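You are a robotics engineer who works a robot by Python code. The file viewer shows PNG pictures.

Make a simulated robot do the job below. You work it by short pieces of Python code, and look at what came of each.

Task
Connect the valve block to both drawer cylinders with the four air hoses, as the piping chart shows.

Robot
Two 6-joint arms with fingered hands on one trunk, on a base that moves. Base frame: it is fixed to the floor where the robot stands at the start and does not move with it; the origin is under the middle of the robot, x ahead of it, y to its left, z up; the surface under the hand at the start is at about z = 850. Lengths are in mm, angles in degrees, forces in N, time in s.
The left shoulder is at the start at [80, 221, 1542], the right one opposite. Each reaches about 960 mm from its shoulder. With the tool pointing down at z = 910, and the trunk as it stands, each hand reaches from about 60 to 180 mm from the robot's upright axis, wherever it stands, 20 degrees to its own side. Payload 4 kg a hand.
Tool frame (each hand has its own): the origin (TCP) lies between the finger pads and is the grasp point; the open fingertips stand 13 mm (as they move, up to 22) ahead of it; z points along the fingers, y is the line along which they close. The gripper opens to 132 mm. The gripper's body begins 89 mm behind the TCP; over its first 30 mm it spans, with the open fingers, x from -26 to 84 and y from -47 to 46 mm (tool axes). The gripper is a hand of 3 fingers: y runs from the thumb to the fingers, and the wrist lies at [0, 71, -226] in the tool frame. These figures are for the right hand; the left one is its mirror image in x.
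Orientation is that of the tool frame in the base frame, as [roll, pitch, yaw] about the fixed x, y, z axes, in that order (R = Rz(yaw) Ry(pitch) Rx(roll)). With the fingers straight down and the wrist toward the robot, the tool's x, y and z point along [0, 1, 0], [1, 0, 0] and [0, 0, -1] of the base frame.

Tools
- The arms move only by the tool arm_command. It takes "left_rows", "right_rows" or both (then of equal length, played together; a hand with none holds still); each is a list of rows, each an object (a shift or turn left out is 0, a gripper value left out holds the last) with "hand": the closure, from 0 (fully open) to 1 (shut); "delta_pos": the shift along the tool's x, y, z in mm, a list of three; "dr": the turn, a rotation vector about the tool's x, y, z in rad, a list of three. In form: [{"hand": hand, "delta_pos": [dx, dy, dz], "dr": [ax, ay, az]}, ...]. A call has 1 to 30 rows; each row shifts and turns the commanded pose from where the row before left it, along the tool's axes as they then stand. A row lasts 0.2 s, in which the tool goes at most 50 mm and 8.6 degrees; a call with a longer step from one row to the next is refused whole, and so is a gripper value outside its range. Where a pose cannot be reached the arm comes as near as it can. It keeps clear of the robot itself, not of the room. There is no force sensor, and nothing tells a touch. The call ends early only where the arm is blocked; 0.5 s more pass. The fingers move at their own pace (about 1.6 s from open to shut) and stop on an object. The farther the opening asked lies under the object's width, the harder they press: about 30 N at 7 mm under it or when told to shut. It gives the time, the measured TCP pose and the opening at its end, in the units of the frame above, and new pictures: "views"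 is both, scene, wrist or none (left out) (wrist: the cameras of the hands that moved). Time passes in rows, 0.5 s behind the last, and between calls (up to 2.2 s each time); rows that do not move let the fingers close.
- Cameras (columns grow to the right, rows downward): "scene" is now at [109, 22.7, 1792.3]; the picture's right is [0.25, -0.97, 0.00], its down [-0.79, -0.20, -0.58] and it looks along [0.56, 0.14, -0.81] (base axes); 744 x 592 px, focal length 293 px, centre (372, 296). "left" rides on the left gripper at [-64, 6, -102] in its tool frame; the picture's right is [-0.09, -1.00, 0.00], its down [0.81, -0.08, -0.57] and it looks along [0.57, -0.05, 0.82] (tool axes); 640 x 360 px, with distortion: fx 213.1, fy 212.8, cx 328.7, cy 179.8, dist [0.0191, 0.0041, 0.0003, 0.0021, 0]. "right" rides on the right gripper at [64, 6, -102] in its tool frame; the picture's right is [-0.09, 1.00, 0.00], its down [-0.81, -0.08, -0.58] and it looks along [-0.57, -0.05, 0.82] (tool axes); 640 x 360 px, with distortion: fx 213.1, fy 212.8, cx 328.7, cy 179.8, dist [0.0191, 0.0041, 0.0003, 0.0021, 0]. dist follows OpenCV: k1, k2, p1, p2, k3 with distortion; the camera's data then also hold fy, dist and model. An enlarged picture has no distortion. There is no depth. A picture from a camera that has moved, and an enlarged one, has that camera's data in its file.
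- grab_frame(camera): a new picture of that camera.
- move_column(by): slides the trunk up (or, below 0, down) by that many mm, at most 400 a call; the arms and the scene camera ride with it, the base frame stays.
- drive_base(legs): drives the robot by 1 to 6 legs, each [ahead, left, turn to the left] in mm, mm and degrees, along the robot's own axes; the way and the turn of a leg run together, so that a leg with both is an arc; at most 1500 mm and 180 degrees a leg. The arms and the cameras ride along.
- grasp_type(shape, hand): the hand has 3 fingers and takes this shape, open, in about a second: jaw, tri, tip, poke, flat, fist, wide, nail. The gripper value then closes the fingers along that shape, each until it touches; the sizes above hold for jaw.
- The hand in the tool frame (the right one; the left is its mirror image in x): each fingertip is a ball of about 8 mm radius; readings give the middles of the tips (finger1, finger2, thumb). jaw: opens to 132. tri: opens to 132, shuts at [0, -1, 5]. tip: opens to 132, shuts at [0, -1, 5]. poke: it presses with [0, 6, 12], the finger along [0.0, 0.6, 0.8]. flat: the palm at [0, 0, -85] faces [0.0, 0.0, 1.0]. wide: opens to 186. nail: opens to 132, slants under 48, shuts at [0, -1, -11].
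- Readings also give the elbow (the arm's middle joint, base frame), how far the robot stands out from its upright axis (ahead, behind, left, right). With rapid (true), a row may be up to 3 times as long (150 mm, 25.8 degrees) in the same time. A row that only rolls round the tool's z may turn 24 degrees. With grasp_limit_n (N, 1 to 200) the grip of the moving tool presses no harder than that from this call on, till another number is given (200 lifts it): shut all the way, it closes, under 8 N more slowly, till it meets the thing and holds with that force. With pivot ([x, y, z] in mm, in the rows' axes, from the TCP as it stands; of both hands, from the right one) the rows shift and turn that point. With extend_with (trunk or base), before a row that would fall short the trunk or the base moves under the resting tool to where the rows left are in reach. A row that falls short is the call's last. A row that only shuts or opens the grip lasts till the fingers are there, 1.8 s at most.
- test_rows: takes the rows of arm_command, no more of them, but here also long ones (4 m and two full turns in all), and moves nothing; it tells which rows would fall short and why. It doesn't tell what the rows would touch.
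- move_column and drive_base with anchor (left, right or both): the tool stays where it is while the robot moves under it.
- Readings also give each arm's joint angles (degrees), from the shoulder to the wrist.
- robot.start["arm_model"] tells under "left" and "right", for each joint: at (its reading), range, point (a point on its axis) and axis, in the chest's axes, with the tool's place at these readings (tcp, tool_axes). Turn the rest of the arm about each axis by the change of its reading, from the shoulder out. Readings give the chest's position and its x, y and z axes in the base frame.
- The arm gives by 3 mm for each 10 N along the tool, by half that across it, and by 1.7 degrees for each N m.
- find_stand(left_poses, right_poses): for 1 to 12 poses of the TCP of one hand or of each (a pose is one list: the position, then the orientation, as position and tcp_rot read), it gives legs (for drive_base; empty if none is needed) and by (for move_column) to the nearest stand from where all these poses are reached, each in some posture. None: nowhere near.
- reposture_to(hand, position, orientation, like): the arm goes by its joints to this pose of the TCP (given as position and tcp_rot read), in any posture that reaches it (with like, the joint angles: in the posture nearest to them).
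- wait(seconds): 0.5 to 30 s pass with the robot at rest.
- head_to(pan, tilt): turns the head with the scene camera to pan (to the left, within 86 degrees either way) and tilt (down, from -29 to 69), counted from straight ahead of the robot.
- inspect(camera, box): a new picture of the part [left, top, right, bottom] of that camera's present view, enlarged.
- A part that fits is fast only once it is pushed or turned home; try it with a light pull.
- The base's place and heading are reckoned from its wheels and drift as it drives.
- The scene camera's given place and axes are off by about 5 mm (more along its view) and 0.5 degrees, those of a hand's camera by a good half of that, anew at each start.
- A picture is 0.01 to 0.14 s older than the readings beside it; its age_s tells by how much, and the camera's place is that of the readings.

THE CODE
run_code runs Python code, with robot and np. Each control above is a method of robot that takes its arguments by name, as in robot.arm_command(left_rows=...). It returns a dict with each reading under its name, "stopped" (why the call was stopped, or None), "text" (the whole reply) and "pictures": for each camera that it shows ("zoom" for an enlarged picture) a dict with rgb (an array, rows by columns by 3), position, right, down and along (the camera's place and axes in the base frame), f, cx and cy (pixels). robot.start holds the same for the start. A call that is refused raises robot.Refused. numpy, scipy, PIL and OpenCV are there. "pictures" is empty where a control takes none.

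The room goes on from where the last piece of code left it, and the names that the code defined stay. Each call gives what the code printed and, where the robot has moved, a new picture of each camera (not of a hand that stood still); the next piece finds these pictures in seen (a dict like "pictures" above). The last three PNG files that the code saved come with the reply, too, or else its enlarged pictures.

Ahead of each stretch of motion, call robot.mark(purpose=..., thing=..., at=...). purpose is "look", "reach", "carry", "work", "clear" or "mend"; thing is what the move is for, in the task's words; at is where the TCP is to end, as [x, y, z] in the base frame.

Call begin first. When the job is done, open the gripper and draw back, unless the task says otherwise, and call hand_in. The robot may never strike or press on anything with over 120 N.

Request:
begin()

```text
The code runs in /workdir/runs/start0.
time_s: 0.0
left_position: [407.2, 799.4, 1175.9]
left_tcp_rot: [-179.9, 0.1, 90.0]
left_gripper_width: 131.9
left_shape: jaw
left_fingertips: [[-12.2, 74.5, 5.0], [11.3, 74.1, 4.6], [0.0, -75.6, 3.8]]
left_joint angles: [55.7, 63.5, 0.0, 32.3, -36.1, -115.9, -66.1]
left_elbow: [277.3, 509.6, 1409.0]
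right_position: [681.5, -58.6, 1106.8]
right_tcp_rot: [-179.7, 0.1, 90.0]
right_gripper_width: 132.1
right_shape: jaw
right_fingertips: [[11.8, 74.3, 4.5], [-11.9, 74.7, 5.1], [0.5, -75.3, 4.2]]
right_joint angles: [-13.4, 72.8, 0.0, 0.8, 9.3, -112.6, 13.9]
right_elbow: [437.6, -137.6, 1467.3]
trunk travel left (down, up): [-794.0, 46.0]
robot x, y, heading: [1.7, -1.7, 0.2]
stands out: [814.0, 290.0, 853.0, 304.0]
chest position: [5.7, 1.9, 1541.7]
chest axes: [[1.0, 0.0, -0.0035], [0.0, 1.0, -0.0022], [0.0035, 0.0022, 1.0]]
head pan, tilt: [14.5, 54.1]
at 0 s; pictures: scene, right, left
```

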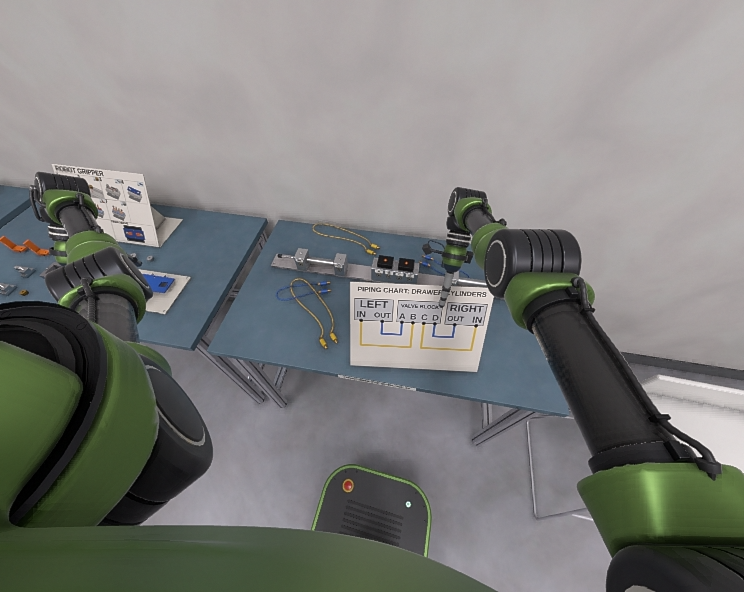

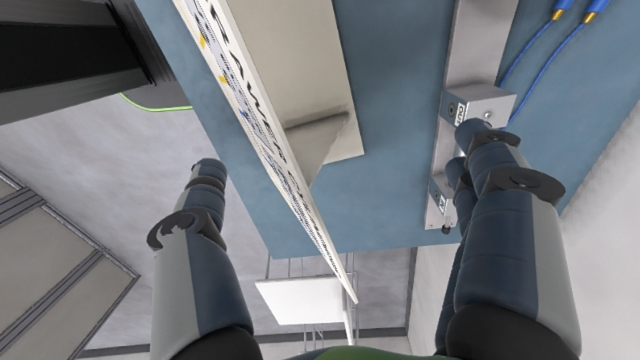

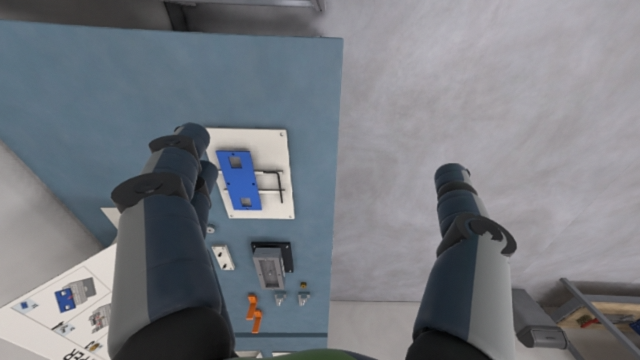

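```python
import json
print(robot.start.keys())
print(robot.start['arm_model'])
from PIL import Image
def zoom(cam, box, name):
    r=robot.inspect(camera=cam, box=box)
    p=r['pictures']['zoom']
    Image.fromarray(p['rgb']).save(name)
    print(name,p['rgb'].shape,{k:v for k,v in p.items() if k!='rgb'})
    return p
z1=zoom('scene',[260,200,510,390],'z1.png')
z2=zoom('scene',[265,215,385,305],'z2.png')
z3=zoom('scene',[365,215,495,305],'z3.png')
```

```text
dict_keys(['stopped', 'text', 'time_s', 'left_position', 'left_tcp_rot', 'left_gripper_width', 'left_shape', 'left_fingertips', 'left_joint angles', 'left_elbow', 'right_position', 'right_tcp_rot', 'right_gripper_width', 'right_shape', 'right_fingertips', 'right_joint angles', 'right_elbow', 'trunk travel left (down, up)', 'robot x, y, heading', 'stands out', 'chest position', 'chest axes', 'head pan, tilt', 'pictures', 'arm_model'])
{'left': {'at': [55.74, 63.53, 0.0, 32.28, -36.1, -115.89, -66.06], 'range': [[-107.0, 107.0], [-66.0, 124.0], [0.0, 0.0], [2.0, 147.0], [-164.0, 164.0], [-115.0, 115.0], [-172.0, 172.0]], 'point': [[74.2, 217.2, 104.5], [74.6, 217.4, 0.9], [131.4, 300.8, -48.9], [273.5, 509.2, -131.0], [337.0, 602.4, -157.2], [467.2, 793.6, -132.8], [422.5, 793.7, -186.7]], 'axis': [[-0.0035, -0.0022, 1.0], [0.8265, -0.5629, 0.0017], [0.0, 0.0, 0.0], [0.8265, -0.5629, 0.0017], [-0.5596, -0.8221, -0.105], [0.7034, -0.4042, -0.5846], [0.6385, -0.0019, 0.7696]], 'slides': [False, False, False, False, False, False, False], 'tcp': [397.7, 794.1, -358.8], 'tool_axes': [[-0.0001, 1.0, 0.0025], [1.0, 0.0001, 0.0055], [0.0055, 0.0025, -1.0]]}, 'right': {'at': [-13.4, 72.81, 0.0, 0.77, 9.3, -112.62, 13.9], 'range': [[-107.0, 107.0], [-66.0, 124.0], [0.0, 0.0], [2.0, 147.0], [-164.0, 164.0], [-115.0, 115.0], [-172.0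, 172.0]], 'point': [[74.2, -224.4, 103.5], [74.6, -224.2, -0.1], [179.2, -199.2, -32.9], [434.2, -138.4, -73.2], [526.2, -116.4, -140.1], [743.4, -64.6, -205.0], [698.5, -64.5, -258.7]], 'axis': [[0.0035, 0.0022, -1.0], [0.2317, -0.9728, -0.0013], [0.0, 0.0, 0.0], [0.2317, -0.9728, -0.0013], [0.9341, 0.2229, -0.2789], [0.1848, -0.9702, -0.1565], [-0.6413, 0.0016, -0.7673]], 'slides': [False, False, False, False, False, False, False], 'tcp': [673.1, -64.1, -430.8], 'tool_axes': [[-0.0005, 1.0, 0.0024], [1.0, 0.0004, 0.0019], [0.0019, 0.0024, -1.0]]}}
z1.png (592, 744, 3) {'position': array([ 109. ,   22.7, 1792.3]), 'right': array([ 0.2502, -0.9682,  0.0012]), 'down': array([-0.7864, -0.204 , -0.5831]), 'along': array([ 0.5648,  0.1449, -0.8124]), 'f': 872.2, 'cx': 333.3, 'cy': 299.0, 'age_s': 0.134}
z2.png (592, 744, 3) {'position': array([ 109. ,   22.7, 1792.3]), 'right': array([ 0.2502, -0.9682,  0.0012]), 'down': array([-0.7864, -0.204 , -0.5831]), 'along': array([ 0.5648,  0.1449, -0.8124]), 'f': 1817.1, 'cx': 663.4, 'cy': 519.2, 'age_s': 0.134}
z3.png (592, 744, 3) {'position': array([ 109. ,   22.7, 1792.3]), 'right': array([ 0.2502, -0.9682,  0.0012]), 'down': array([-0.7864, -0.204 , -0.5831]), 'along': array([ 0.5648,  0.1449, -0.8124]), 'f': 1677.4, 'cx': 40.1, 'cy': 502.0, 'age_s': 0.134}
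at 0 s; pictures: z1.png, z2.png, z3.png
```

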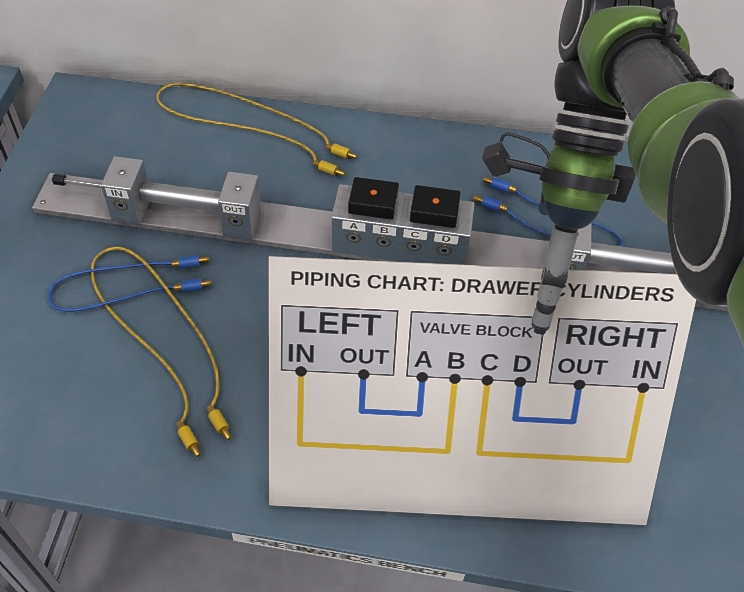

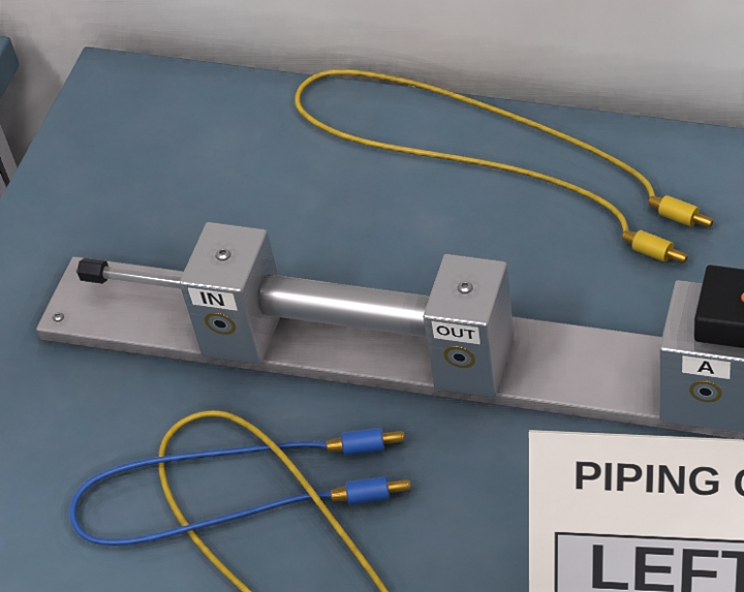

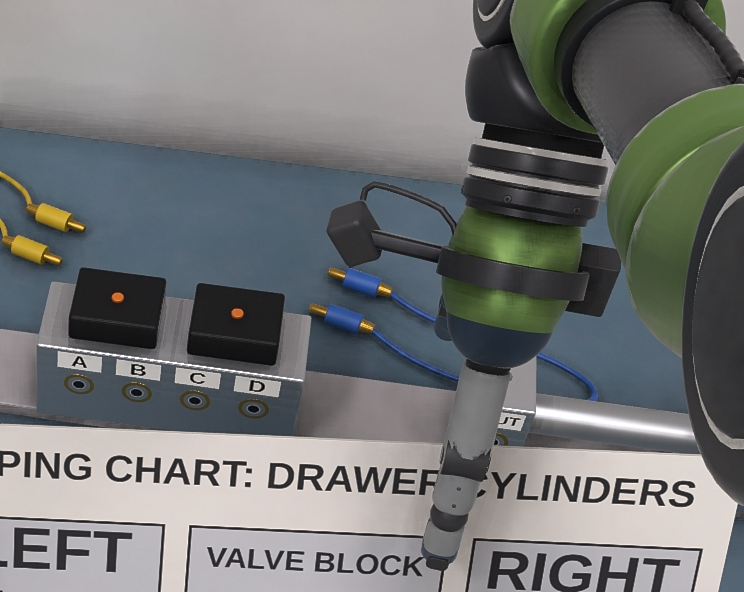

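```python
import cv2
from scipy.spatial.transform import Rotation as Rot
np.set_printoptions(precision=1,suppress=True)
def ray(p,u,v):
    if 'dist' in p and p['dist'] is not None:
        K=np.array([[p['f'],0,p['cx']],[0,p.get('fy',p['f']),p['cy']],[0,0,1.]])
        x,y=cv2.undistortPoints(np.array([[[u,v]]],float),K,np.array(p['dist'],float))[0,0]
    else:
        x,y=(u-p['cx'])/p['f'],(v-p['cy'])/p['f']
    d=np.array(p['right'])*x+np.array(p['down'])*y+np.array(p['along'])
    return np.array(p['position'],float),d/np.linalg.norm(d)
def onz(p,u,v,z):
    o,d=ray(p,u,v); return o+d*(z-o[2])/d[2]
def onx(p,u,v,x):
    o,d=ray(p,u,v); return o+d*(x-o[0])/d[0]
def proj(p,X):
    X=np.array(X,float)-np.array(p['position'])
    x,y,z=X@p['right'],X@p['down'],X@p['along']
    x/=z;y/=z
    if 'dist' in p and p['dist'] is not None:
        k1,k2,p1,p2,k3=p['dist'];r2=x*x+y*y;k=1+k1*r2+k2*r2*r2+k3*r2**3
        x,y=x*k+2*p1*x*y+p2*(r2+2*x*x),y*k+p1*(r2+2*y*y)+2*p2*x*y
    return np.array([x*p['f']+p['cx'],y*p.get('fy',p['f'])+p['cy']])
def tri(obs):
    A=np.zeros((3,3));b=np.zeros(3);L=[]
    for p,u,v in obs:
        o,d=ray(p,u,v);M=np.eye(3)-np.outer(d,d);A+=M;b+=M@o;L.append((o,M))
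    X=np.linalg.solve(A,b)
    return X,[round(float(np.linalg.norm(M@(X-o))),1) for o,M in L]
S0=robot.start['pictures']
for k,v in S0.items(): print(k,{a:b for a,b in v.items() if a!='rgb'})
for n,(u,v) in dict(tabFL=(57,72),tabNear=(0,497),tabNear2=(560,590),chartBL=(269,505),chartBR=(646,524),plateFL=(32,212),yA=(191,440),yB=(219,423)).items(): print(n,onz(z1,u,v,850))
for n,(u,v) in dict(b1=(363,441),b2=(367,490),y1=(678,210),y2=(652,246)).items(): print(n,onz(z2,u,v,857))
for n,(u,v) in dict(b3=(360,283),b4=(343,319)).items(): print(n,onz(z3,u,v,857))
za=zoom('scene',[305,270,355,310],'z1.png')
zb=zoom('scene',[305,315,355,355],'z2.png')
zc=zoom('scene',[368,240,428,288],'z3.png')
```

```text
scene {'position': array([ 109. ,   22.7, 1792.3]), 'right': array([ 0.3, -1. ,  0. ]), 'down': array([-0.8, -0.2, -0.6]), 'along': array([ 0.6,  0.1, -0.8]), 'f': 293.1, 'cx': 372.0, 'cy': 296.0, 'age_s': 0.134}
right {'position': array([ 687.3,    5.1, 1207.8]), 'right': array([ 1. , -0.1, -0. ]), 'down': array([-0.1, -0.8,  0.6]), 'along': array([-0.1, -0.6, -0.8]), 'f': 213.1, 'cx': 328.7, 'cy': 179.8, 'fy': 212.8, 'dist': array([0., 0., 0., 0., 0.]), 'model': 'radial', 'age_s': 0.123}
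left {'position': array([ 412.4,  737.4, 1276.3]), 'right': array([-1. , -0.1,  0. ]), 'down': array([-0.1,  0.8,  0.6]), 'along': array([-0.1,  0.6, -0.8]), 'f': 213.1, 'cx': 328.7, 'cy': 179.8, 'fy': 212.8, 'dist': array([0., 0., 0., 0., 0.]), 'model': 'radial', 'age_s': 0.127}
tabFL [1092.9  742.2  850. ]
tabNear [398.8 489.8 850. ]
tabNear2 [ 453.  -140.9  850. ]
chartBL [466.6 189.4 850. ]
chartBR [ 551.2 -226.8  850. ]
plateFL [804.3 646.7 850. ]
yA [521.4 303.1 850. ]
yB [551.2 278.2 850. ]
b1 [770.9 395.3 857. ]
b2 [733.9 379.1 857. ]
y1 [1027.8  248.1  857. ]
y2 [988.5 257.1 857. ]
b3 [1017.8    6.   857. ]
b4 [978.3  13.1 857. ]
z1.png (592, 744, 3) {'position': array([ 109. ,   22.7, 1792.3]), 'right': array([ 0.3, -1. ,  0. ]), 'down': array([-0.8, -0.2, -0.6]), 'along': array([ 0.6,  0.1, -0.8]), 'f': 4337.7, 'cx': 993.6, 'cy': 384.8, 'age_s': 0.134}
z2.png (592, 744, 3) {'position': array([ 109. ,   22.7, 1792.3]), 'right': array([ 0.3, -1. ,  0. ]), 'down': array([-0.8, -0.2, -0.6]), 'along': array([ 0.6,  0.1, -0.8]), 'f': 4337.7, 'cx': 993.6, 'cy': -281.2, 'age_s': 0.134}
z3.png (592, 744, 3) {'position': array([ 109. ,   22.7, 1792.3]), 'right': array([ 0.3, -1. ,  0. ]), 'down': array([-0.8, -0.2, -0.6]), 'along': array([ 0.6,  0.1, -0.8]), 'f': 3614.7, 'cx': 51.3, 'cy': 690.7, 'age_s': 0.134}
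at 0 s; pictures: z1.png, z2.png, z3.png
```

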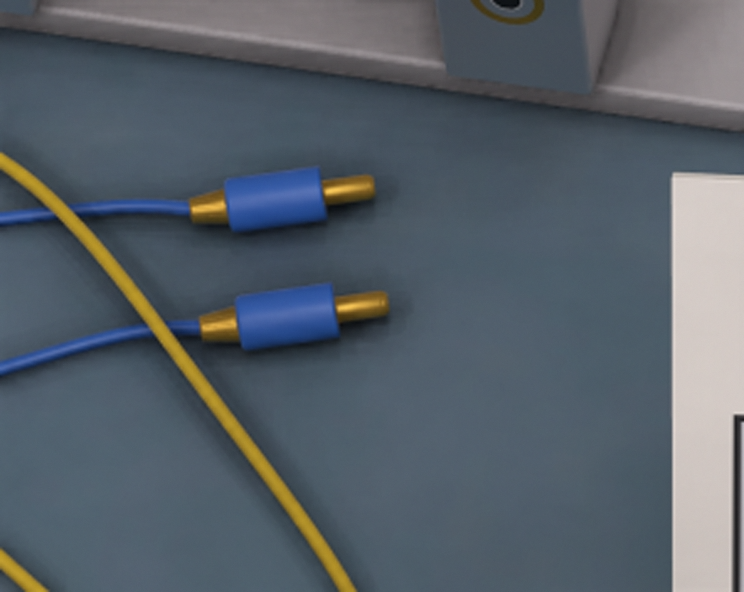

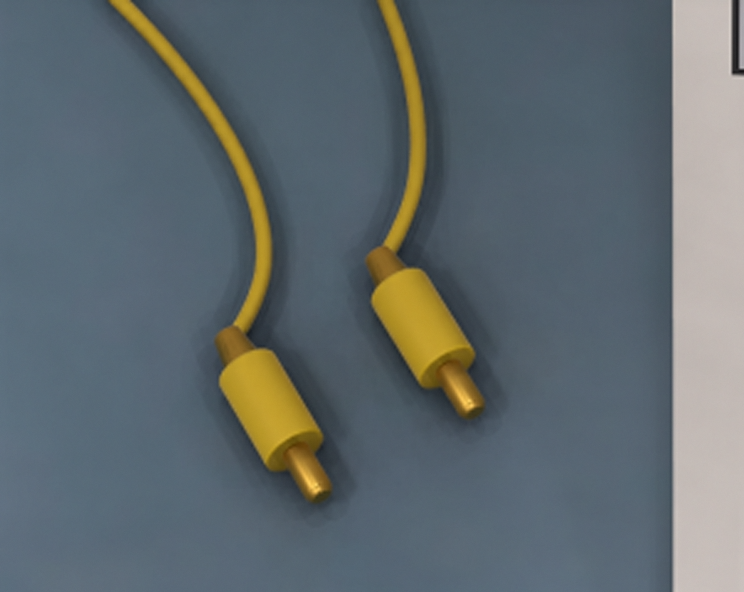

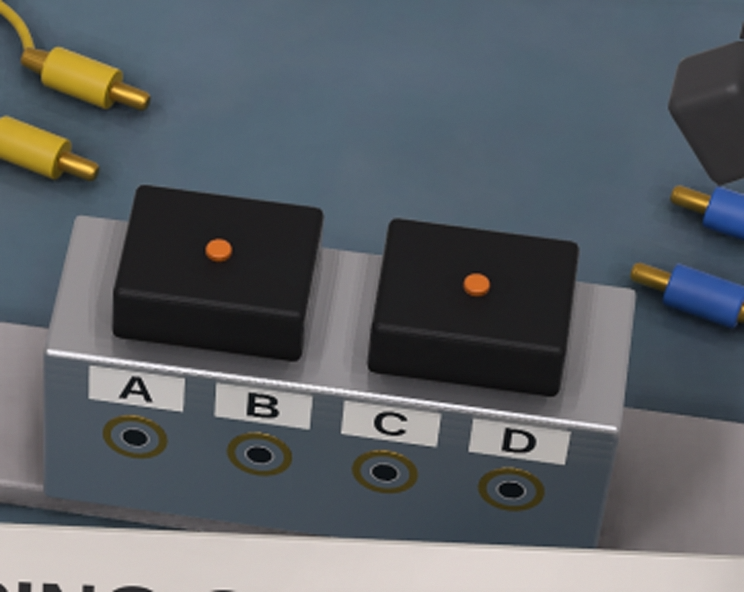

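```python
r1=zoom('right',[410,0,630,250],'z1.png')
r2=zoom('right',[150,0,420,320],'z2.png')
r3=zoom('right',[530,0,630,56],'z3.png')
```

```text
z1.png (358, 640, 3) {'position': array([ 687.3,    5.1, 1207.8]), 'right': array([ 1. , -0.1, -0. ]), 'down': array([-0.1, -0.8,  0.6]), 'along': array([-0.1, -0.6, -0.8]), 'f': 309.9, 'cx': 173.8, 'cy': 256.8, 'age_s': 0.123}
z2.png (358, 640, 3) {'position': array([ 687.3,    5.1, 1207.8]), 'right': array([ 1. , -0.1, -0. ]), 'down': array([-0.1, -0.8,  0.6]), 'along': array([-0.1, -0.6, -0.8]), 'f': 241.3, 'cx': 362.8, 'cy': 200.9, 'age_s': 0.123}
z3.png (358, 640, 3) {'position': array([ 687.3,    5.1, 1207.8]), 'right': array([ 1. , -0.1, -0. ]), 'down': array([-0.1, -0.8,  0.6]), 'along': array([-0.1, -0.6, -0.8]), 'f': 1357.8, 'cx': -1195.6, 'cy': 1103.2, 'age_s': 0.123}
at 0 s; pictures: z1.png, z2.png, z3.png
```

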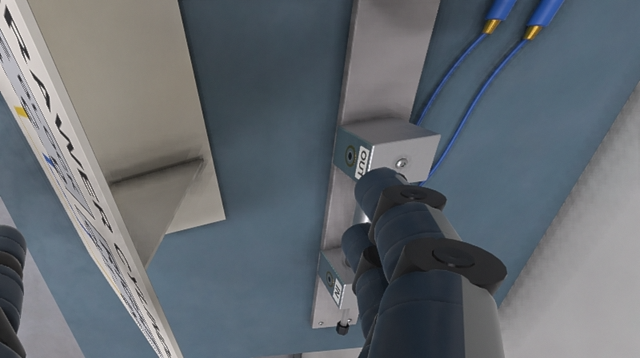

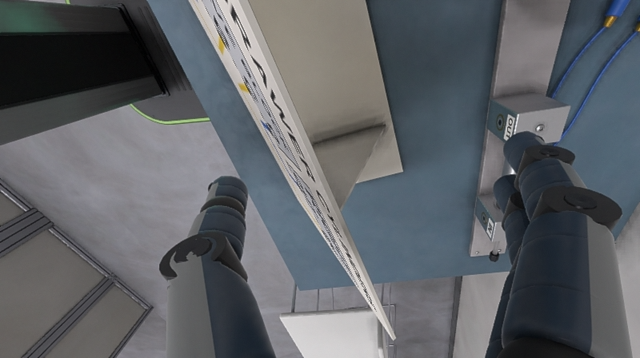

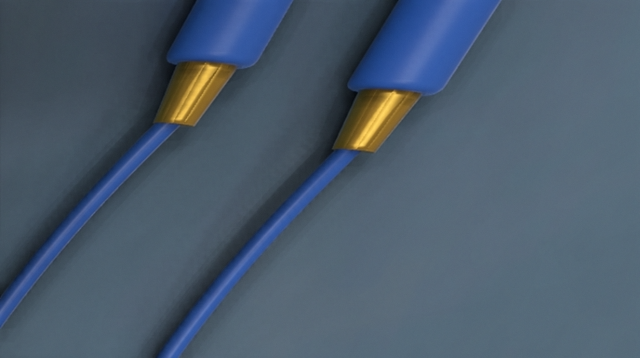

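```python
za=zoom('scene',[412,245,452,277],'z1.png')
zb=zoom('scene',[440,255,500,303],'z2.png')
r4=zoom('right',[425,70,535,132],'z3.png')
```

```text
z1.png (592, 744, 3) {'position': array([ 109. ,   22.7, 1792.3]), 'right': array([ 0.3, -1. ,  0. ]), 'down': array([-0.8, -0.2, -0.6]), 'along': array([ 0.6,  0.1, -0.8]), 'f': 4689.4, 'cx': -588.0, 'cy': 856.0, 'age_s': 0.134}
z2.png (592, 744, 3) {'position': array([ 109. ,   22.7, 1792.3]), 'right': array([ 0.3, -1. ,  0. ]), 'down': array([-0.8, -0.2, -0.6]), 'along': array([ 0.6,  0.1, -0.8]), 'f': 3614.7, 'cx': -836.7, 'cy': 505.7, 'age_s': 0.134}
z3.png (358, 640, 3) {'position': array([ 687.3,    5.1, 1207.8]), 'right': array([ 1. , -0.1, -0. ]), 'down': array([-0.1, -0.8,  0.6]), 'along': array([-0.1, -0.6, -0.8]), 'f': 1229.9, 'cx': -533.8, 'cy': 627.9, 'age_s': 0.123}
at 0 s; pictures: z1.png, z2.png, z3.png
```

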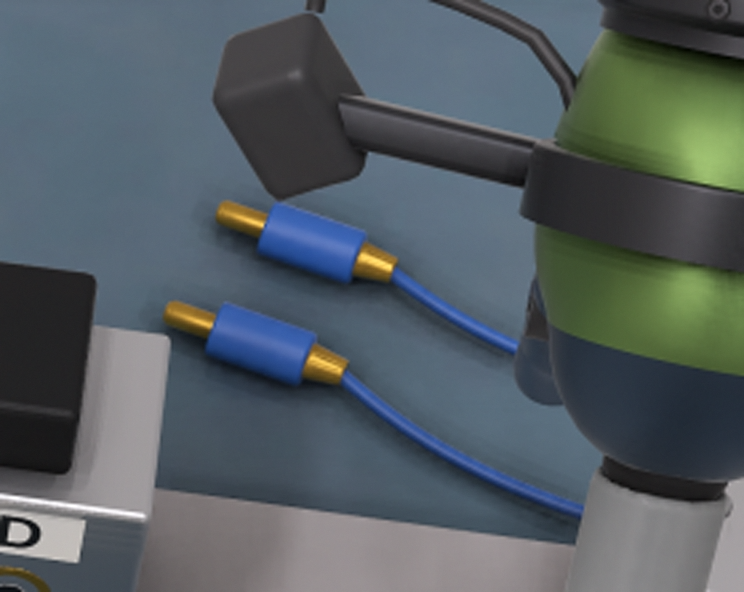

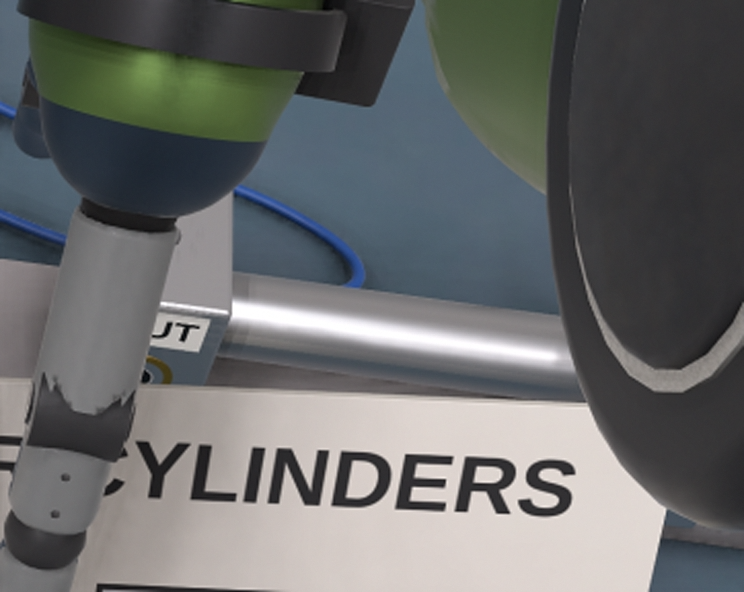

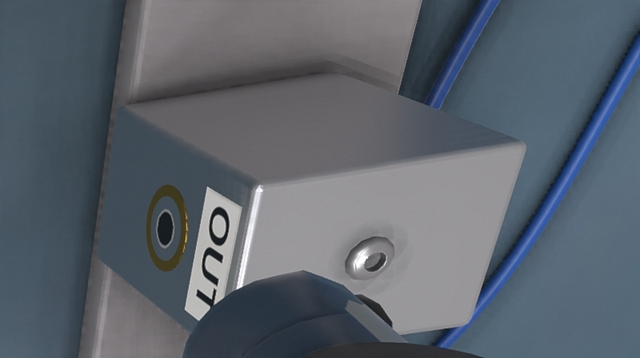

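```python
print('b3 cone end',tri([(za,396,270),(r3,354,151)]))
print('b4 cone end',tri([(za,346,371),(r3,174,124)]))
print('b3 cone base',tri([(za,357,258),(r3,389,90)]))
print('port ROUT',tri([(zb,146,378),(r4,165,230)]))
print('chart TR',tri([(z1,699,274),(r2,396,341)]))
for n,(u,v) in dict(baseR=(226,220),baseL=(178,0),strut=(203,160),plateFR=(311,329),plate0=(353,0),tabR=(200,357)).items(): print(n,onz(r1,u,v,850))
print('blk top', [onz(r4,u,v,915) for u,v in [(258,186),(525,143),(473,326)]])
print('blk bot', [onz(r4,u,v,858) for u,v in [(123,105),(330,71),(97,255)]])
for z in (850,860,885,890,895,900):
    print(z,[onz(z2,u,v,z) for u,v in [(220,323),(459,356),(705,391)]],[onz(zc,u,v,z) for u,v in [(134,437),(259,454),(384,472),(511,489)]], onz(r4,165,230,z),onz(r1,330,278,z))
for z in (1000,1030,1060,1090):
    print(z,onz(z1,268,257,z),onz(z1,699,274,z))
```

```text
b3 cone end (array([889.8, -13.7, 987. ]), [1.1, 1.1])
b4 cone end (array([926.3, -11.4, 910.8]), [2.8, 2.8])
b3 cone base (array([ 851.6,   -3.9, 1028.5]), [2.0, 2.0])
port ROUT (array([ 843.2, -101. ,  913. ]), [0.3, 0.3])
chart TR (array([ 695. , -193.3, 1118. ]), [0.8, 0.8])
baseR [ 735.7 -193.9  850. ]
baseL [692.1  32.5 850. ]
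strut [ 708.9 -112.7  850. ]
plateFR [ 879.4 -415.4  850. ]
plate0 [847.2  18.1 850. ]
tabR [ 689.7 -474.2  850. ]
blk top [array([861.5, -92.1, 915. ]), array([919.1, -87.8, 915. ]), array([ 923.7, -131.7,  915. ])]
blk bot [array([853.7, -86. , 858. ]), array([906. , -82.3, 858. ]), array([ 854.9, -126.7,  858. ])]
850 [array([848.9, 529.4, 850. ]), array([861.8, 360. , 850. ]), array([873.9, 190.2, 850. ])] [array([873.3, 190.1, 850. ]), array([876.7, 147.6, 850. ]), array([879.6, 105.3, 850. ]), array([883.1,  62.8, 850. ])] [ 876.8 -124.   850. ] [ 889.5 -305.2  850. ]
860 [array([841. , 524.1, 860. ]), array([853.8, 356.5, 860. ]), array([865.7, 188.5, 860. ])] [array([865.2, 188.3, 860. ]), array([868.5, 146.3, 860. ]), array([871.4, 104.4, 860. ]), array([874.8,  62.3, 860. ])] [ 871.5 -120.4  860. ] [ 883.8 -296.5  860. ]
885 [array([821.4, 510.6, 885. ]), array([833.8, 347.5, 885. ]), array([845.5, 184. , 885. ])] [array([844.9, 183.9, 885. ]), array([848.1, 143. , 885. ]), array([851. , 102.3, 885. ]), array([854.3,  61.3, 885. ])] [ 858.3 -111.4  885. ] [ 869.7 -274.8  885. ]
890 [array([817.4, 507.9, 890. ]), array([829.8, 345.7, 890. ]), array([841.4, 183.1, 890. ])] [array([840.9, 183. , 890. ]), array([844.1, 142.3, 890. ]), array([846.9, 101.8, 890. ]), array([850.2,  61.1, 890. ])] [ 855.7 -109.6  890. ] [ 866.9 -270.5  890. ]
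895 [array([813.5, 505.2, 895. ]), array([825.8, 343.9, 895. ]), array([837.3, 182.2, 895. ])] [array([836.8, 182.1, 895. ]), array([840. , 141.7, 895. ]), array([842.8, 101.4, 895. ]), array([846.1,  60.9, 895. ])] [ 853.  -107.8  895. ] [ 864.1 -266.2  895. ]
900 [array([809.6, 502.6, 900. ]), array([821.8, 342.1, 900. ]), array([833.3, 181.4, 900. ])] [array([832.7, 181.2, 900. ]), array([835.9, 141. , 900. ]), array([838.7, 100.9, 900. ]), array([842. ,  60.6, 900. ])] [ 850.4 -106.   900. ] [ 861.2 -261.8  900. ]
1000 [ 698.8  252.2 1000. ] [ 798.7 -231.6 1000. ]
1030 [ 676.5  243.5 1030. ] [ 772.6 -222.  1030. ]
1060 [ 654.1  234.8 1060. ] [ 746.5 -212.3 1060. ]
1090 [ 631.8  226.1 1090. ] [ 720.4 -202.7 1090. ]
at 0 s; pictures: none, as the robot has not moved
```

```python
sc=S0['scene']
for n,(u,v,z) in dict(FL=(209,349,850),FR=(570,416,850),footL=(283,405,0),footL2=(260,402,0),footR=(474,442,0),legR=(487,402,800),legL=(205,348,800),baseF=(355,464,250),baseL=(314,520,250),baseR=(430,530,250)).items(): print(n,onz(sc,u,v,z))
zd=zoom('scene',[272,270,335,320],'z1.png')
ze=zoom('scene',[190,320,400,480],'z2.png')
zf=zoom('scene',[400,340,620,540],'z3.png')
```

```text
FL [399.8 685.9 850. ]
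FR [ 478.5 -509.   850. ]
footL [450.8 654.6   0. ]
footL2 [432.5 794.9   0. ]
footR [ 531.9 -454.7    0. ]
legR [ 476.3 -276.8  800. ]
legL [415.1 737.6 800. ]
baseF [242.9 135.9 250. ]
baseL [  3.9 244.1 250. ]
baseR [  92.7 -230.3  250. ]
z1.png (592, 744, 3) {'position': array([ 109. ,   22.7, 1792.3]), 'right': array([ 0.3, -1. ,  0. ]), 'down': array([-0.8, -0.2, -0.6]), 'along': array([ 0.6,  0.1, -0.8]), 'f': 3461.2, 'cx': 1181.0, 'cy': 307.8, 'age_s': 0.134}
z2.png (592, 744, 3) {'position': array([ 109. ,   22.7, 1792.3]), 'right': array([ 0.3, -1. ,  0. ]), 'down': array([-0.8, -0.2, -0.6]), 'along': array([ 0.6,  0.1, -0.8]), 'f': 1038.4, 'cx': 644.8, 'cy': -72.5, 'age_s': 0.134}
z3.png (592, 744, 3) {'position': array([ 109. ,   22.7, 1792.3]), 'right': array([ 0.3, -1. ,  0. ]), 'down': array([-0.8, -0.2, -0.6]), 'along': array([ 0.6,  0.1, -0.8]), 'f': 867.5, 'cx': -36.5, 'cy': -130.2, 'age_s': 0.134}
at 0 s; pictures: z1.png, z2.png, z3.png
```

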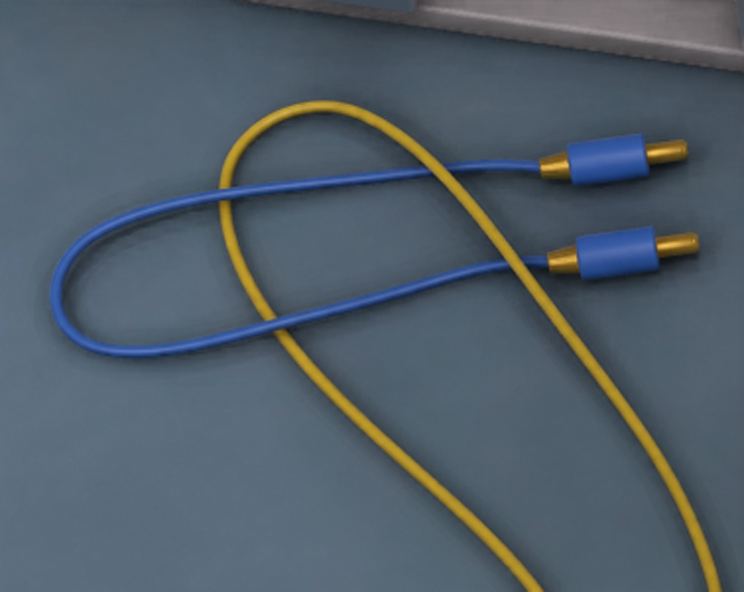

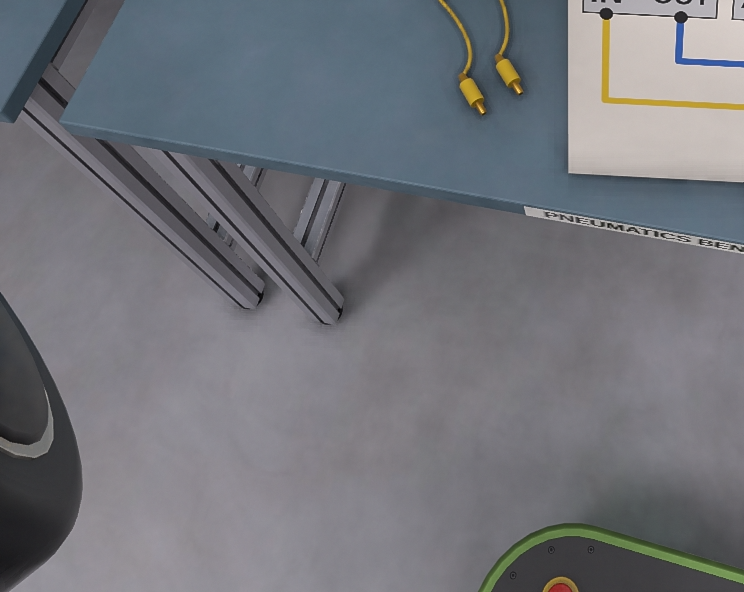

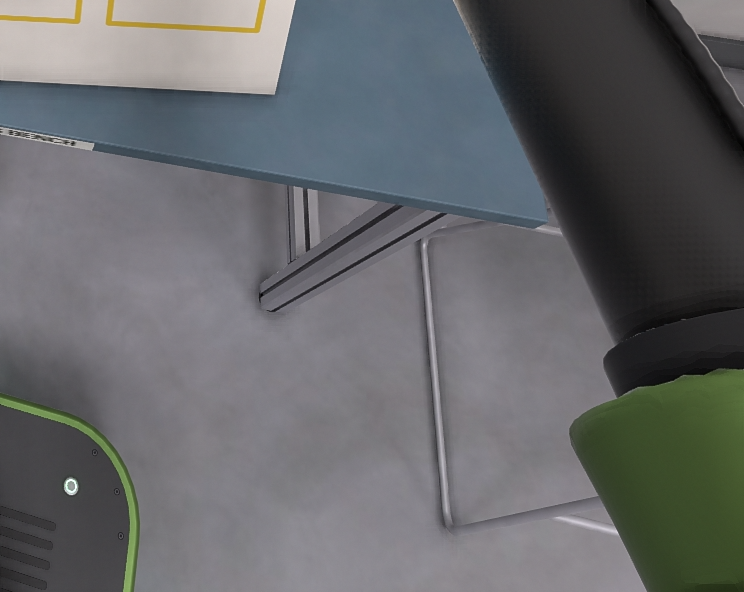

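```python
from scipy.optimize import least_squares
AM=robot.start['arm_model']
def fk_chest(h,q,allp=False):
    m=AM[h];R=np.eye(3);t=np.zeros(3);P=[]
    for i in range(7):
        p=np.array(m['point'][i]);P.append(R@p+t)
        if i==2: continue
        a=np.array(m['axis'][i]);a=a/np.linalg.norm(a)
        Ri=Rot.from_rotvec(a*np.radians(q[i]-m['at'][i])).as_matrix()
        t=R@(p-Ri@p)+t;R=R@Ri
    X=R@np.array(m['tcp'])+t;RR=R@np.array(m['tool_axes']).T
    return (X,RR,P) if allp else (X,RR)
def Rrpy(r): return Rot.from_euler('xyz',r,degrees=True).as_matrix()
def rpy(R): return Rot.from_matrix(R).as_euler('xyz',degrees=True)
def Rz(a): return Rot.from_euler('z',a,degrees=True).as_matrix()
IDX=[0,1,3,4,5,6]
def ik(h,X,R,ch,q0):
    cp,cR=ch; Xc=cR.T@(np.array(X)-cp);Rc=cR.T@R
    rng=np.array(AM[h]['range'])[IDX]
    def f(v):
        q=np.zeros(7);q[IDX]=v;x,r=fk_chest(h,q)
        return np.r_[x-Xc,200*Rot.from_matrix(r@Rc.T).as_rotvec()]
    v0=np.clip(np.array(q0,float)[IDX],rng[:,0]+.1,rng[:,1]-.1)
    s=least_squares(f,v0,bounds=(rng[:,0],rng[:,1]),max_nfev=60)
    q=np.zeros(7);q[IDX]=s.x
    return q,np.linalg.norm(s.fun)
def chest(x,y,hd,z): return (np.array([x,y,z])+Rz(hd)@np.array([4,3.6,0]),Rz(hd))
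ch0=(np.array(robot.start['chest position']),np.array(robot.start['chest axes']).T)
for h in ('left','right'):
    x,r=fk_chest(h,robot.start[h+'_joint angles']);print(ch0[1]@x+ch0[0],robot.start[h+'_position'])
zg=zoom('scene',[305,315,355,355],'z1.png');zh=zoom('scene',[350,232,390,264],'z2.png')
def plug(p,tail,tip,z=858):
    a=onz(p,*tail,z);b=onz(p,*tip,z);d=(b-a);L=np.linalg.norm(d);d/=L
    return a+d*23.5,np.degrees(np.arctan2(d[1],d[0])),L
PL={}
PL['b1']=plug(zd,(540,169),(688,150));PL['b2']=plug(zd,(548,263),(699,242))
PL['yA']=plug(zg,(228,332),(321,494));PL['yB']=plug(zg,(378,253),(474,409))
PL['b3']=plug(za,(396,270),(219,211));PL['b4']=plug(za,(346,371),(167,313))
PL['y1']=plug(z2,(650,201),(712,222));PL['y2']=plug(z2,(624,237),(687,258))
for k,v in PL.items(): print(k,v)
```

```text
[ 402.5  794.8 1179.5] [407.2, 799.4, 1175.9]
[ 677.5  -63.1 1108.7] [681.5, -58.6, 1106.8]
z1.png (592, 744, 3) {'position': array([ 109. ,   22.7, 1792.3]), 'right': array([ 0.3, -1. ,  0. ]), 'down': array([-0.8, -0.2, -0.6]), 'along': array([ 0.6,  0.1, -0.8]), 'f': 4337.7, 'cx': 993.6, 'cy': -281.2, 'age_s': 0.134}
z2.png (592, 744, 3) {'position': array([ 109. ,   22.7, 1792.3]), 'right': array([ 0.3, -1. ,  0. ]), 'down': array([-0.8, -0.2, -0.6]), 'along': array([ 0.6,  0.1, -0.8]), 'f': 4689.4, 'cx': 404.0, 'cy': 1064.0, 'age_s': 0.134}
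b1 (array([769.6, 394.7, 858. ]), np.float64(-66.05202647416719), np.float64(50.6095094527342))
b2 (array([732.9, 378. , 858. ]), np.float64(-65.47489636093658), np.float64(50.6810301682049))
yA (array([520.2, 305.3, 858. ]), np.float64(-133.84774068439216), np.float64(49.95314535663685))
yB (array([549.7, 277.3, 858. ]), np.float64(-133.42172620060455), np.float64(49.52473615067087))
b3 (array([1017.8,    4.4,  858. ]), np.float64(79.04556432265164), np.float64(50.426955758307066))
b4 (array([977.9,  12.5, 858. ]), np.float64(80.15147666867199), np.float64(49.94809918131356))
y1 (array([1026.2,  246.6,  858. ]), np.float64(-100.90282034733546), np.float64(49.316831092676885))
y2 (array([986.9, 255.3, 858. ]), np.float64(-100.11560007270594), np.float64(49.185661402255114))
at 0 s; pictures: z1.png, z2.png
```

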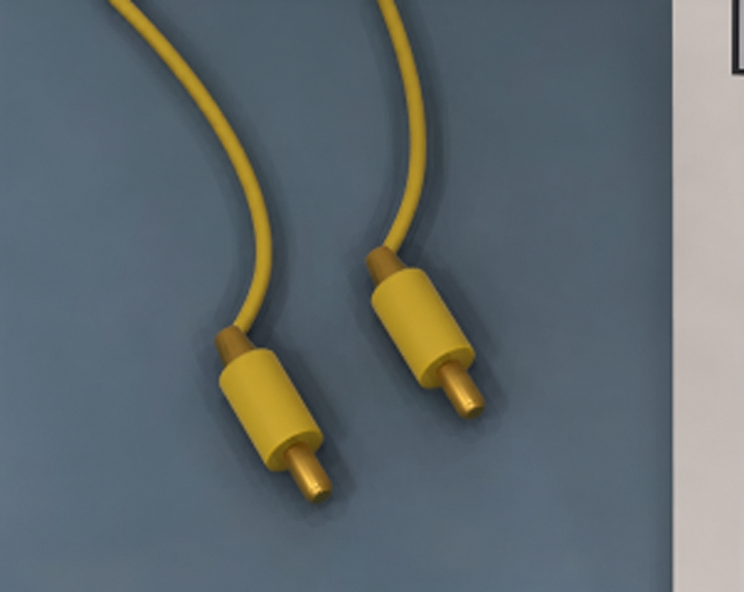

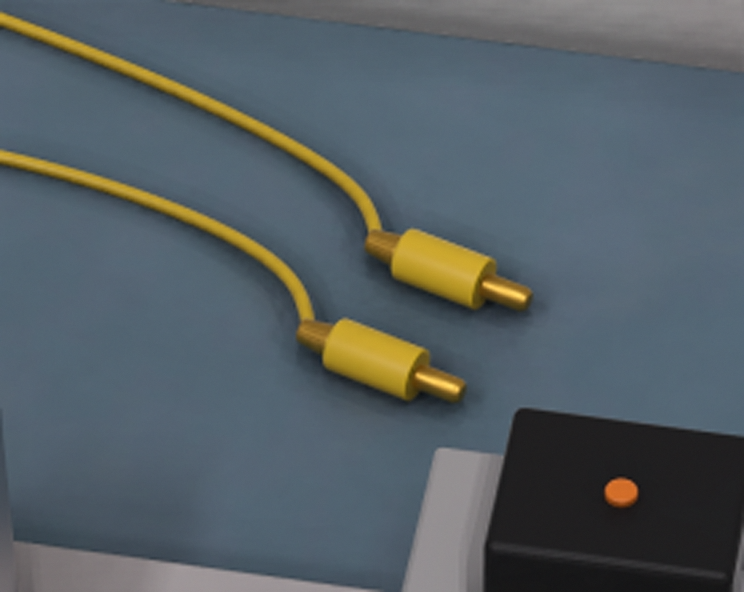

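```python
def Rg(psi,th,s):
    f=np.array([np.cos(np.radians(psi)),np.sin(np.radians(psi)),0]);k=np.array([0,0,1.])
    t=np.radians(th);z=f*np.sin(t)-k*np.cos(t);x=s*(f*np.cos(t)+k*np.sin(t))
    return np.c_[x,np.cross(z,x),z]
PSI=4.2
PORT=dict(LIN=(804,499,907),LOUT=(816,339.6,907),A=(827,180,907),B=(830,140,907),C=(833,100,907),D=(836,60,907),ROUT=(847,-100,907),RIN=(859,-260,907))
def seeds(h):
    sg=1 if h=='left' else -1
    return [[0,70,0,60,a,b,c] for a in (-60,0,60) for b in (-70,) for c in (-120,0,120)]
def iks(h,X,R,ch):
    out=[]
    for s0 in seeds(h):
        q,e=ik(h,X,R,ch,s0)
        if e<1 and not any(np.abs(q-o).max()<2 for o in out): out.append(q)
    return out
import time;t0=time.time()
for st in [(250,150,0,1400),(300,120,0,1350)]:
    ch=chest(*st);print('stand',st)
    for h,s,names in [('left',1,['b1','b2','yA','yB','y1','y2','LIN','LOUT','A','B','C','RIN']),('right',-1,['b3','b4','y1','y2','C','D','ROUT','RIN'])]:
        for n in names:
            if n in PL: X=PL[n][0];R=Rg(PL[n][1],10,s)
            else: X=np.array(PORT[n])-[25,2,0];R=Rg(PSI,10,s)
            print(h,n,[np.round(q).astype(int).tolist() for q in iks(h,X,R,ch)])
print(time.time()-t0)
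```

```text
stand (250, 150, 0, 1400)
left b1 [[5, -3, 0, 108, -5, -65, -157]]
left b2 [[2, -8, 0, 114, -8, -65, -153]]
left yA [[4, -34, 0, 132, 35, -77, 135]]
left yB [[-5, -29, 0, 129, 32, -74, 144]]
left y1 [[-7, 51, 0, 26, -163, 38, -10], [-7, 51, 0, 26, 17, -38, 170]]
left y2 []
left LIN [[7, 8, 0, 104, -40, -98, -100], [7, 8, 0, 104, 140, 98, 80]]
left LOUT [[-14, 11, 0, 100, -44, -110, -84], [-14, 11, 0, 100, 136, 110, 96]]
left A []
left B []
left C []
left RIN []
right b3 [[-5, 41, 0, 44, -4, -45, -159]]
right b4 [[-6, 32, 0, 60, -3, -52, -160]]
right y1 []
right y2 []
right C [[-28, 19, 0, 89, -44, -112, -78], [-28, 19, 0, 89, 136, 112, 102]]
right D [[-24, 17, 0, 92, -44, -110, -82], [-24, 17, 0, 92, 136, 110, 98]]
right ROUT [[-5, 12, 0, 99, -41, -99, -97], [-5, 12, 0, 99, 139, 99, 83]]
right RIN [[15, 16, 0, 93, -34, -86, -111]]
stand (300, 120, 0, 1350)
left b1 [[11, -8, 0, 122, -1, -73, -163]]
left b2 [[9, -14, 0, 127, -3, -73, -161]]
left yA [[19, -41, 0, 144, 39, -90, 125]]
left yB [[5, -37, 0, 142, 35, -83, 138]]
left y1 []
left y2 []
left LIN [[13, 4, 0, 118, -39, -102, -110]]
left LOUT []
left A []
left B []
left C []
left RIN []
right b3 [[-8, 31, 0, 71, -6, -61, -157]]
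right b4 [[-9, 24, 0, 81, -6, -65, -157]]
right y1 []
right y2 []
right C []
right D []
right ROUT [[-9, 8, 0, 113, -44, -109, -101], [-9, 8, 0, 113, 136, 109, 79]]
right RIN [[13, 11, 0, 110, -35, -96, -115]]
22.214468955993652
at 0 s; pictures: none, as the robot has not moved
```

```python
CH=np.array([[466.6,189.4,850],[551.2,-226.8,850],[695,-193.3,1118],[611,218,1118]],float)
def d_chart(P):
    P=np.atleast_2d(P);o=CH[0];u=CH[1]-o;v=CH[3]-o
    Lu=np.linalg.norm(u);u=u/Lu;v=v-u*(v@u);Lv=np.linalg.norm(v);v=v/Lv
    a=np.clip((P-o)@u,0,Lu);b=np.clip((P-o)@v,0,Lv)
    return np.linalg.norm(P-(o+a[:,None]*u+b[:,None]*v),axis=1)
def seg(a,b,n=12): return np.linspace(a,b,n)
def clear(h,q,ch):
    X,R,P=fk_chest(h,q,True);W=lambda p:ch[1]@p+ch[0]
    P=[W(p) for p in P];X=W(X);R=ch[1]@R;sg=1 if h=='right' else -1
    c=dict(up=d_chart(seg(P[1],P[3])).min()-70,fore=d_chart(seg(P[4],P[5],20)).min()-52,el=d_chart(P[3])[0]-90,wr=d_chart(P[5])[0]-68,
       hand=d_chart(seg(P[5],X+R@[0,0,-130])).min()-48,cam=d_chart(X+R@[sg*68,6,-108])[0]-25,
       fing=min(d_chart(seg(X+R@[0,k*25,0],X+R@[0,k*45,-90])).min()-28 for k in(-1,1)))
    k=min(c,key=c.get);return k,int(c[k])
TH=7
def tpose(n,s,back=0):
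    if n in PL:
        R=Rg(PL[n][1],TH,s);f=Rz(PL[n][1])[:,0];return PL[n][0]-6*f+[0,0,9],R
    f=Rz(PSI)[:,0];return np.array(PORT[n])-(20+back)*f+[0,0,9],Rg(PSI,TH,s)
def report(st,h,s,names):
    ch=chest(*st);print('stand',st,h)
    for n in names:
        X,R=tpose(n,s,25 if n in PORT else 0)
        best=None
        for c in (-120,140):
            q,e=ik(h,X,R,ch,[0,40,0,50,0,-60,c])
            if best is None or e<best[1]-.5: best=(q,e)
        q,e=best
        if n in PORT: e=max(e,ik(h,*tpose(n,s,0),ch,q)[1])
        print('  ',n,np.round(q).astype(int).tolist(),'err',round(e,1),clear(h,q,ch))
report((220,70,0,1580),'left',1,['b1','b2','yA','yB','LIN','LOUT','A','B','C'])
report((190,90,0,1542),'left',1,['b1','b2','yA','yB','LIN','LOUT','A','B','C'])
report((150,60,0,1542),'left',1,['b1','b2','yA','yB','LIN','LOUT','A','B','C'])
for z in (250,300,400): print(onz(r2,175,55,z),onz(r2,150,10,z),onz(r2,165,90,z))
print(onz(r2,0,5,900),onz(r2,0,130,900))
```

```text
stand (220, 70, 0, 1580) left
   b1 [15, 7, 0, 68, -1, -35, -168] err 0.0 ('fore', 99)
   b2 [14, 1, 0, 76, -3, -36, -165] err 0.0 ('fore', 93)
   yA [24, -22, 0, 97, 42, -69, 101] err 0.0 ('fing', 62)
   yB [15, -20, 0, 95, 42, -64, 109] err 0.0 ('hand', 40)
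   LIN [17, 13, 0, 69, -40, -70, -90] err 0.0 ('fore', 114)
   LOUT [-4, 12, 0, 70, -41, -84, -75] err 0.0 ('fore', 14)
   A [-22, 21, 0, 58, -38, -93, -58] err 0.0 ('fore', -1)
   B [-26, 25, 0, 51, -37, -93, -54] err 0.0 ('fore', 3)
   C [-30, 30, 0, 43, -36, -93, -49] err 0.0 ('fore', 11)
stand (190, 90, 0, 1542) left
   b1 [11, 9, 0, 72, -4, -41, -163] err 0.0 ('fore', 106)
   b2 [10, 3, 0, 80, -6, -43, -160] err 0.0 ('fore', 98)
   yA [17, -21, 0, 102, 40, -70, 112] err 0.0 ('fing', 62)
   yB [9, -18, 0, 100, 39, -65, 119] err 0.0 ('hand', 40)
   LIN [13, 16, 0, 71, -39, -77, -91] err 0.0 ('fore', 120)
   LOUT [-6, 16, 0, 71, -40, -89, -76] err 0.0 ('fore', 13)
   A [-23, 26, 0, 56, -38, -96, -60] err 0.0 ('fore', -10)
   B [-27, 30, 0, 49, -37, -96, -55] err 0.0 ('fore', -3)
   C [-30, 36, 0, 39, -36, -95, -50] err 0.0 ('fore', 6)
stand (150, 60, 0, 1542) left
   b1 [14, 17, 0, 61, -2, -38, -166] err 0.0 ('fore', 101)
   b2 [13, 10, 0, 71, -3, -41, -164] err 0.0 ('fore', 94)
   yA [20, -14, 0, 97, 40, -73, 110] err 0.0 ('fing', 62)
   yB [13, -11, 0, 94, 39, -69, 116] err 0.0 ('hand', 40)
   LIN [16, 25, 0, 58, -40, -72, -90] err 0.0 ('fore', 116)
   LOUT [-2, 23, 0, 60, -41, -84, -77] err 0.0 ('fore', 9)
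   A [-19, 32, 0, 46, -39, -90, -61] err 0.0 ('fore', -1)
   B [-22, 37, 0, 37, -38, -90, -56] err 0.7 ('fore', 5)
   C [-26, 46, 0, 21, -37, -85, -48] err 11.4 ('fore', 21)
[ 38.6  -3.5 250. ] [ 25.7 118.8 250. ] [ -57.8 -105.6  250. ]
[ 72.4  -3.1 300. ] [ 60.3 112.9 300. ] [-18.9 -99.8 300. ]
[140.2  -2.2 400. ] [129.3 101.  400. ] [ 58.8 -88.3 400. ]
[327.7  59.2 900. ] [206.2 -56.7 900. ]
at 0 s; pictures: none, as the robot has not moved
```

```python
def clear(h,q,ch):
    X,R,P=fk_chest(h,q,True);W=lambda p:ch[1]@p+ch[0]
    P=[W(p) for p in P];X=W(X);R=ch[1]@R;sg=1 if h=='right' else -1
    c=dict(up=d_chart(seg(P[1],P[3])).min()-60,fore=d_chart(seg(P[4],P[5],20)).min()-42,el=d_chart(P[3])[0]-85,wr=d_chart(P[5])[0]-62,
       hand=d_chart(seg(P[5],X+R@[0,0,-130])).min()-48,cam=d_chart(X+R@[sg*68,6,-108])[0]-25,
       fing=min(d_chart(seg(X+R@[0,k*25,0],X+R@[0,k*45,-90])).min()-28 for k in(-1,1)))
    k=min(c,key=c.get);return k,int(c[k]),P[3].round()
N=['b1','b2','yA','yB','y1','y2','LIN','LOUT','A','B','C']
report((250,380,-30,1500),'left',1,N)
report((260,330,-30,1542),'left',1,N)
report((250,280,-30,1560),'left',1,N)
```

```text
stand (250, 380, -30, 1500) left
   b1 [3, -13, 0, 103, -30, -62, -118] err 0.0 ('wr', 135, array([ 388.,  554., 1127.]))
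   b2 [-4, -16, 0, 106, -33, -65, -111] err 0.0 ('wr', 106, array([ 372.,  572., 1130.]))
   yA [-38, -33, 0, 117, -14, -46, -147] err 0.0 ('fing', 62, array([ 366.,  690., 1164.]))
   yB [-33, -27, 0, 113, -10, -47, -153] err 0.0 ('hand', 40, array([ 369.,  653., 1149.]))
   y1 [6, 42, 0, 27, -7, -29, -160] err 0.0 ('el', 163, array([ 684.,  418., 1248.]))
   y2 [5, 29, 0, 50, -7, -39, -159] err 0.0 ('el', 149, array([ 626.,  440., 1193.]))
   LIN [10, -9, 0, 107, -41, -107, -73] err 0.0 ('wr', 179, array([ 413.,  538., 1124.]))
   LOUT [-10, 4, 0, 94, -36, -115, -56] err 13.1 ('wr', 82, array([ 478.,  493., 1129.]))
   A [-22, 26, 0, 63, -29, -115, -39] err 14.5 ('fore', 11, array([ 551.,  377., 1180.]))
   B [-25, 33, 0, 51, -27, -115, -34] err 1.9 ('fore', 11, array([ 568.,  338., 1209.]))
   C [-27, 43, 0, 33, -25, -109, -28] err 0.0 ('fore', 36, array([ 587.,  295., 1255.]))
stand (260, 330, -30, 1542) left
   b1 [11, -16, 0, 99, -28, -51, -123] err 0.0 ('wr', 135, array([ 375.,  504., 1172.]))
   b2 [4, -20, 0, 102, -32, -54, -114] err 0.0 ('wr', 106, array([ 355.,  523., 1178.]))
   yA [-33, -38, 0, 112, -13, -34, -150] err 0.0 ('fing', 62, array([ 350.,  662., 1224.]))
   yB [-28, -32, 0, 109, -7, -37, -158] err 0.0 ('hand', 40, array([ 351.,  627., 1206.]))
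   y1 [10, 40, 0, 23, -1, -23, -168] err 0.0 ('el', 164, array([ 693.,  391., 1280.]))
   y2 [9, 26, 0, 47, -3, -33, -165] err 0.0 ('el', 135, array([ 626.,  412., 1223.]))
   LIN [19, -12, 0, 103, -40, -96, -75] err 0.0 ('wr', 179, array([ 401.,  490., 1168.]))
   LOUT [-5, 0, 0, 92, -36, -111, -56] err 0.0 ('fore', 76, array([ 469.,  462., 1168.]))
   A [-20, 19, 0, 67, -30, -114, -39] err 0.0 ('fore', 10, array([ 541.,  363., 1200.]))
   B [-22, 25, 0, 58, -28, -113, -35] err 0.0 ('fore', 13, array([ 558.,  329., 1220.]))
   C [-25, 33, 0, 45, -26, -109, -30] err 0.0 ('fore', 30, array([ 577.,  290., 1250.]))
stand (250, 280, -30, 1560) left
   b1 [22, -16, 0, 95, -22, -44, -135] err 0.0 ('wr', 135, array([ 365.,  441., 1189.]))
   b2 [17, -21, 0, 99, -27, -45, -126] err 0.0 ('wr', 106, array([ 336.,  455., 1196.]))
   yA [-11, -42, 0, 109, 15, -29, 169] err 0.0 ('fing', 62, array([ 264.,  577., 1254.]))
   yB [-11, -36, 0, 107, 13, -32, 172] err 0.8 ('hand', 40, array([ 288.,  558., 1235.]))
   y1 [16, 45, 0, 8, 16, -13, 172] err 4.3 ('el', 185, array([ 713.,  359., 1325.]))
   y2 [14, 27, 0, 43, 1, -30, -172] err 4.8 ('el', 117, array([ 624.,  378., 1243.]))
   LIN [28, -11, 0, 99, -40, -88, -80] err 0.0 ('fore', 167, array([ 396.,  433., 1185.]))
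   LOUT [2, -3, 0, 92, -38, -104, -60] err 0.0 ('fore', 65, array([ 447.,  423., 1185.]))
   A [-15, 14, 0, 71, -32, -111, -43] err 0.0 ('fore', 2, array([ 521.,  342., 1207.]))
   B [-18, 20, 0, 63, -30, -110, -39] err 0.0 ('fore', 8, array([ 539.,  312., 1221.]))
   C [-21, 26, 0, 53, -28, -109, -35] err 0.0 ('fore', 21, array([ 557.,  278., 1242.]))
at 0 s; pictures: none, as the robot has not moved
```

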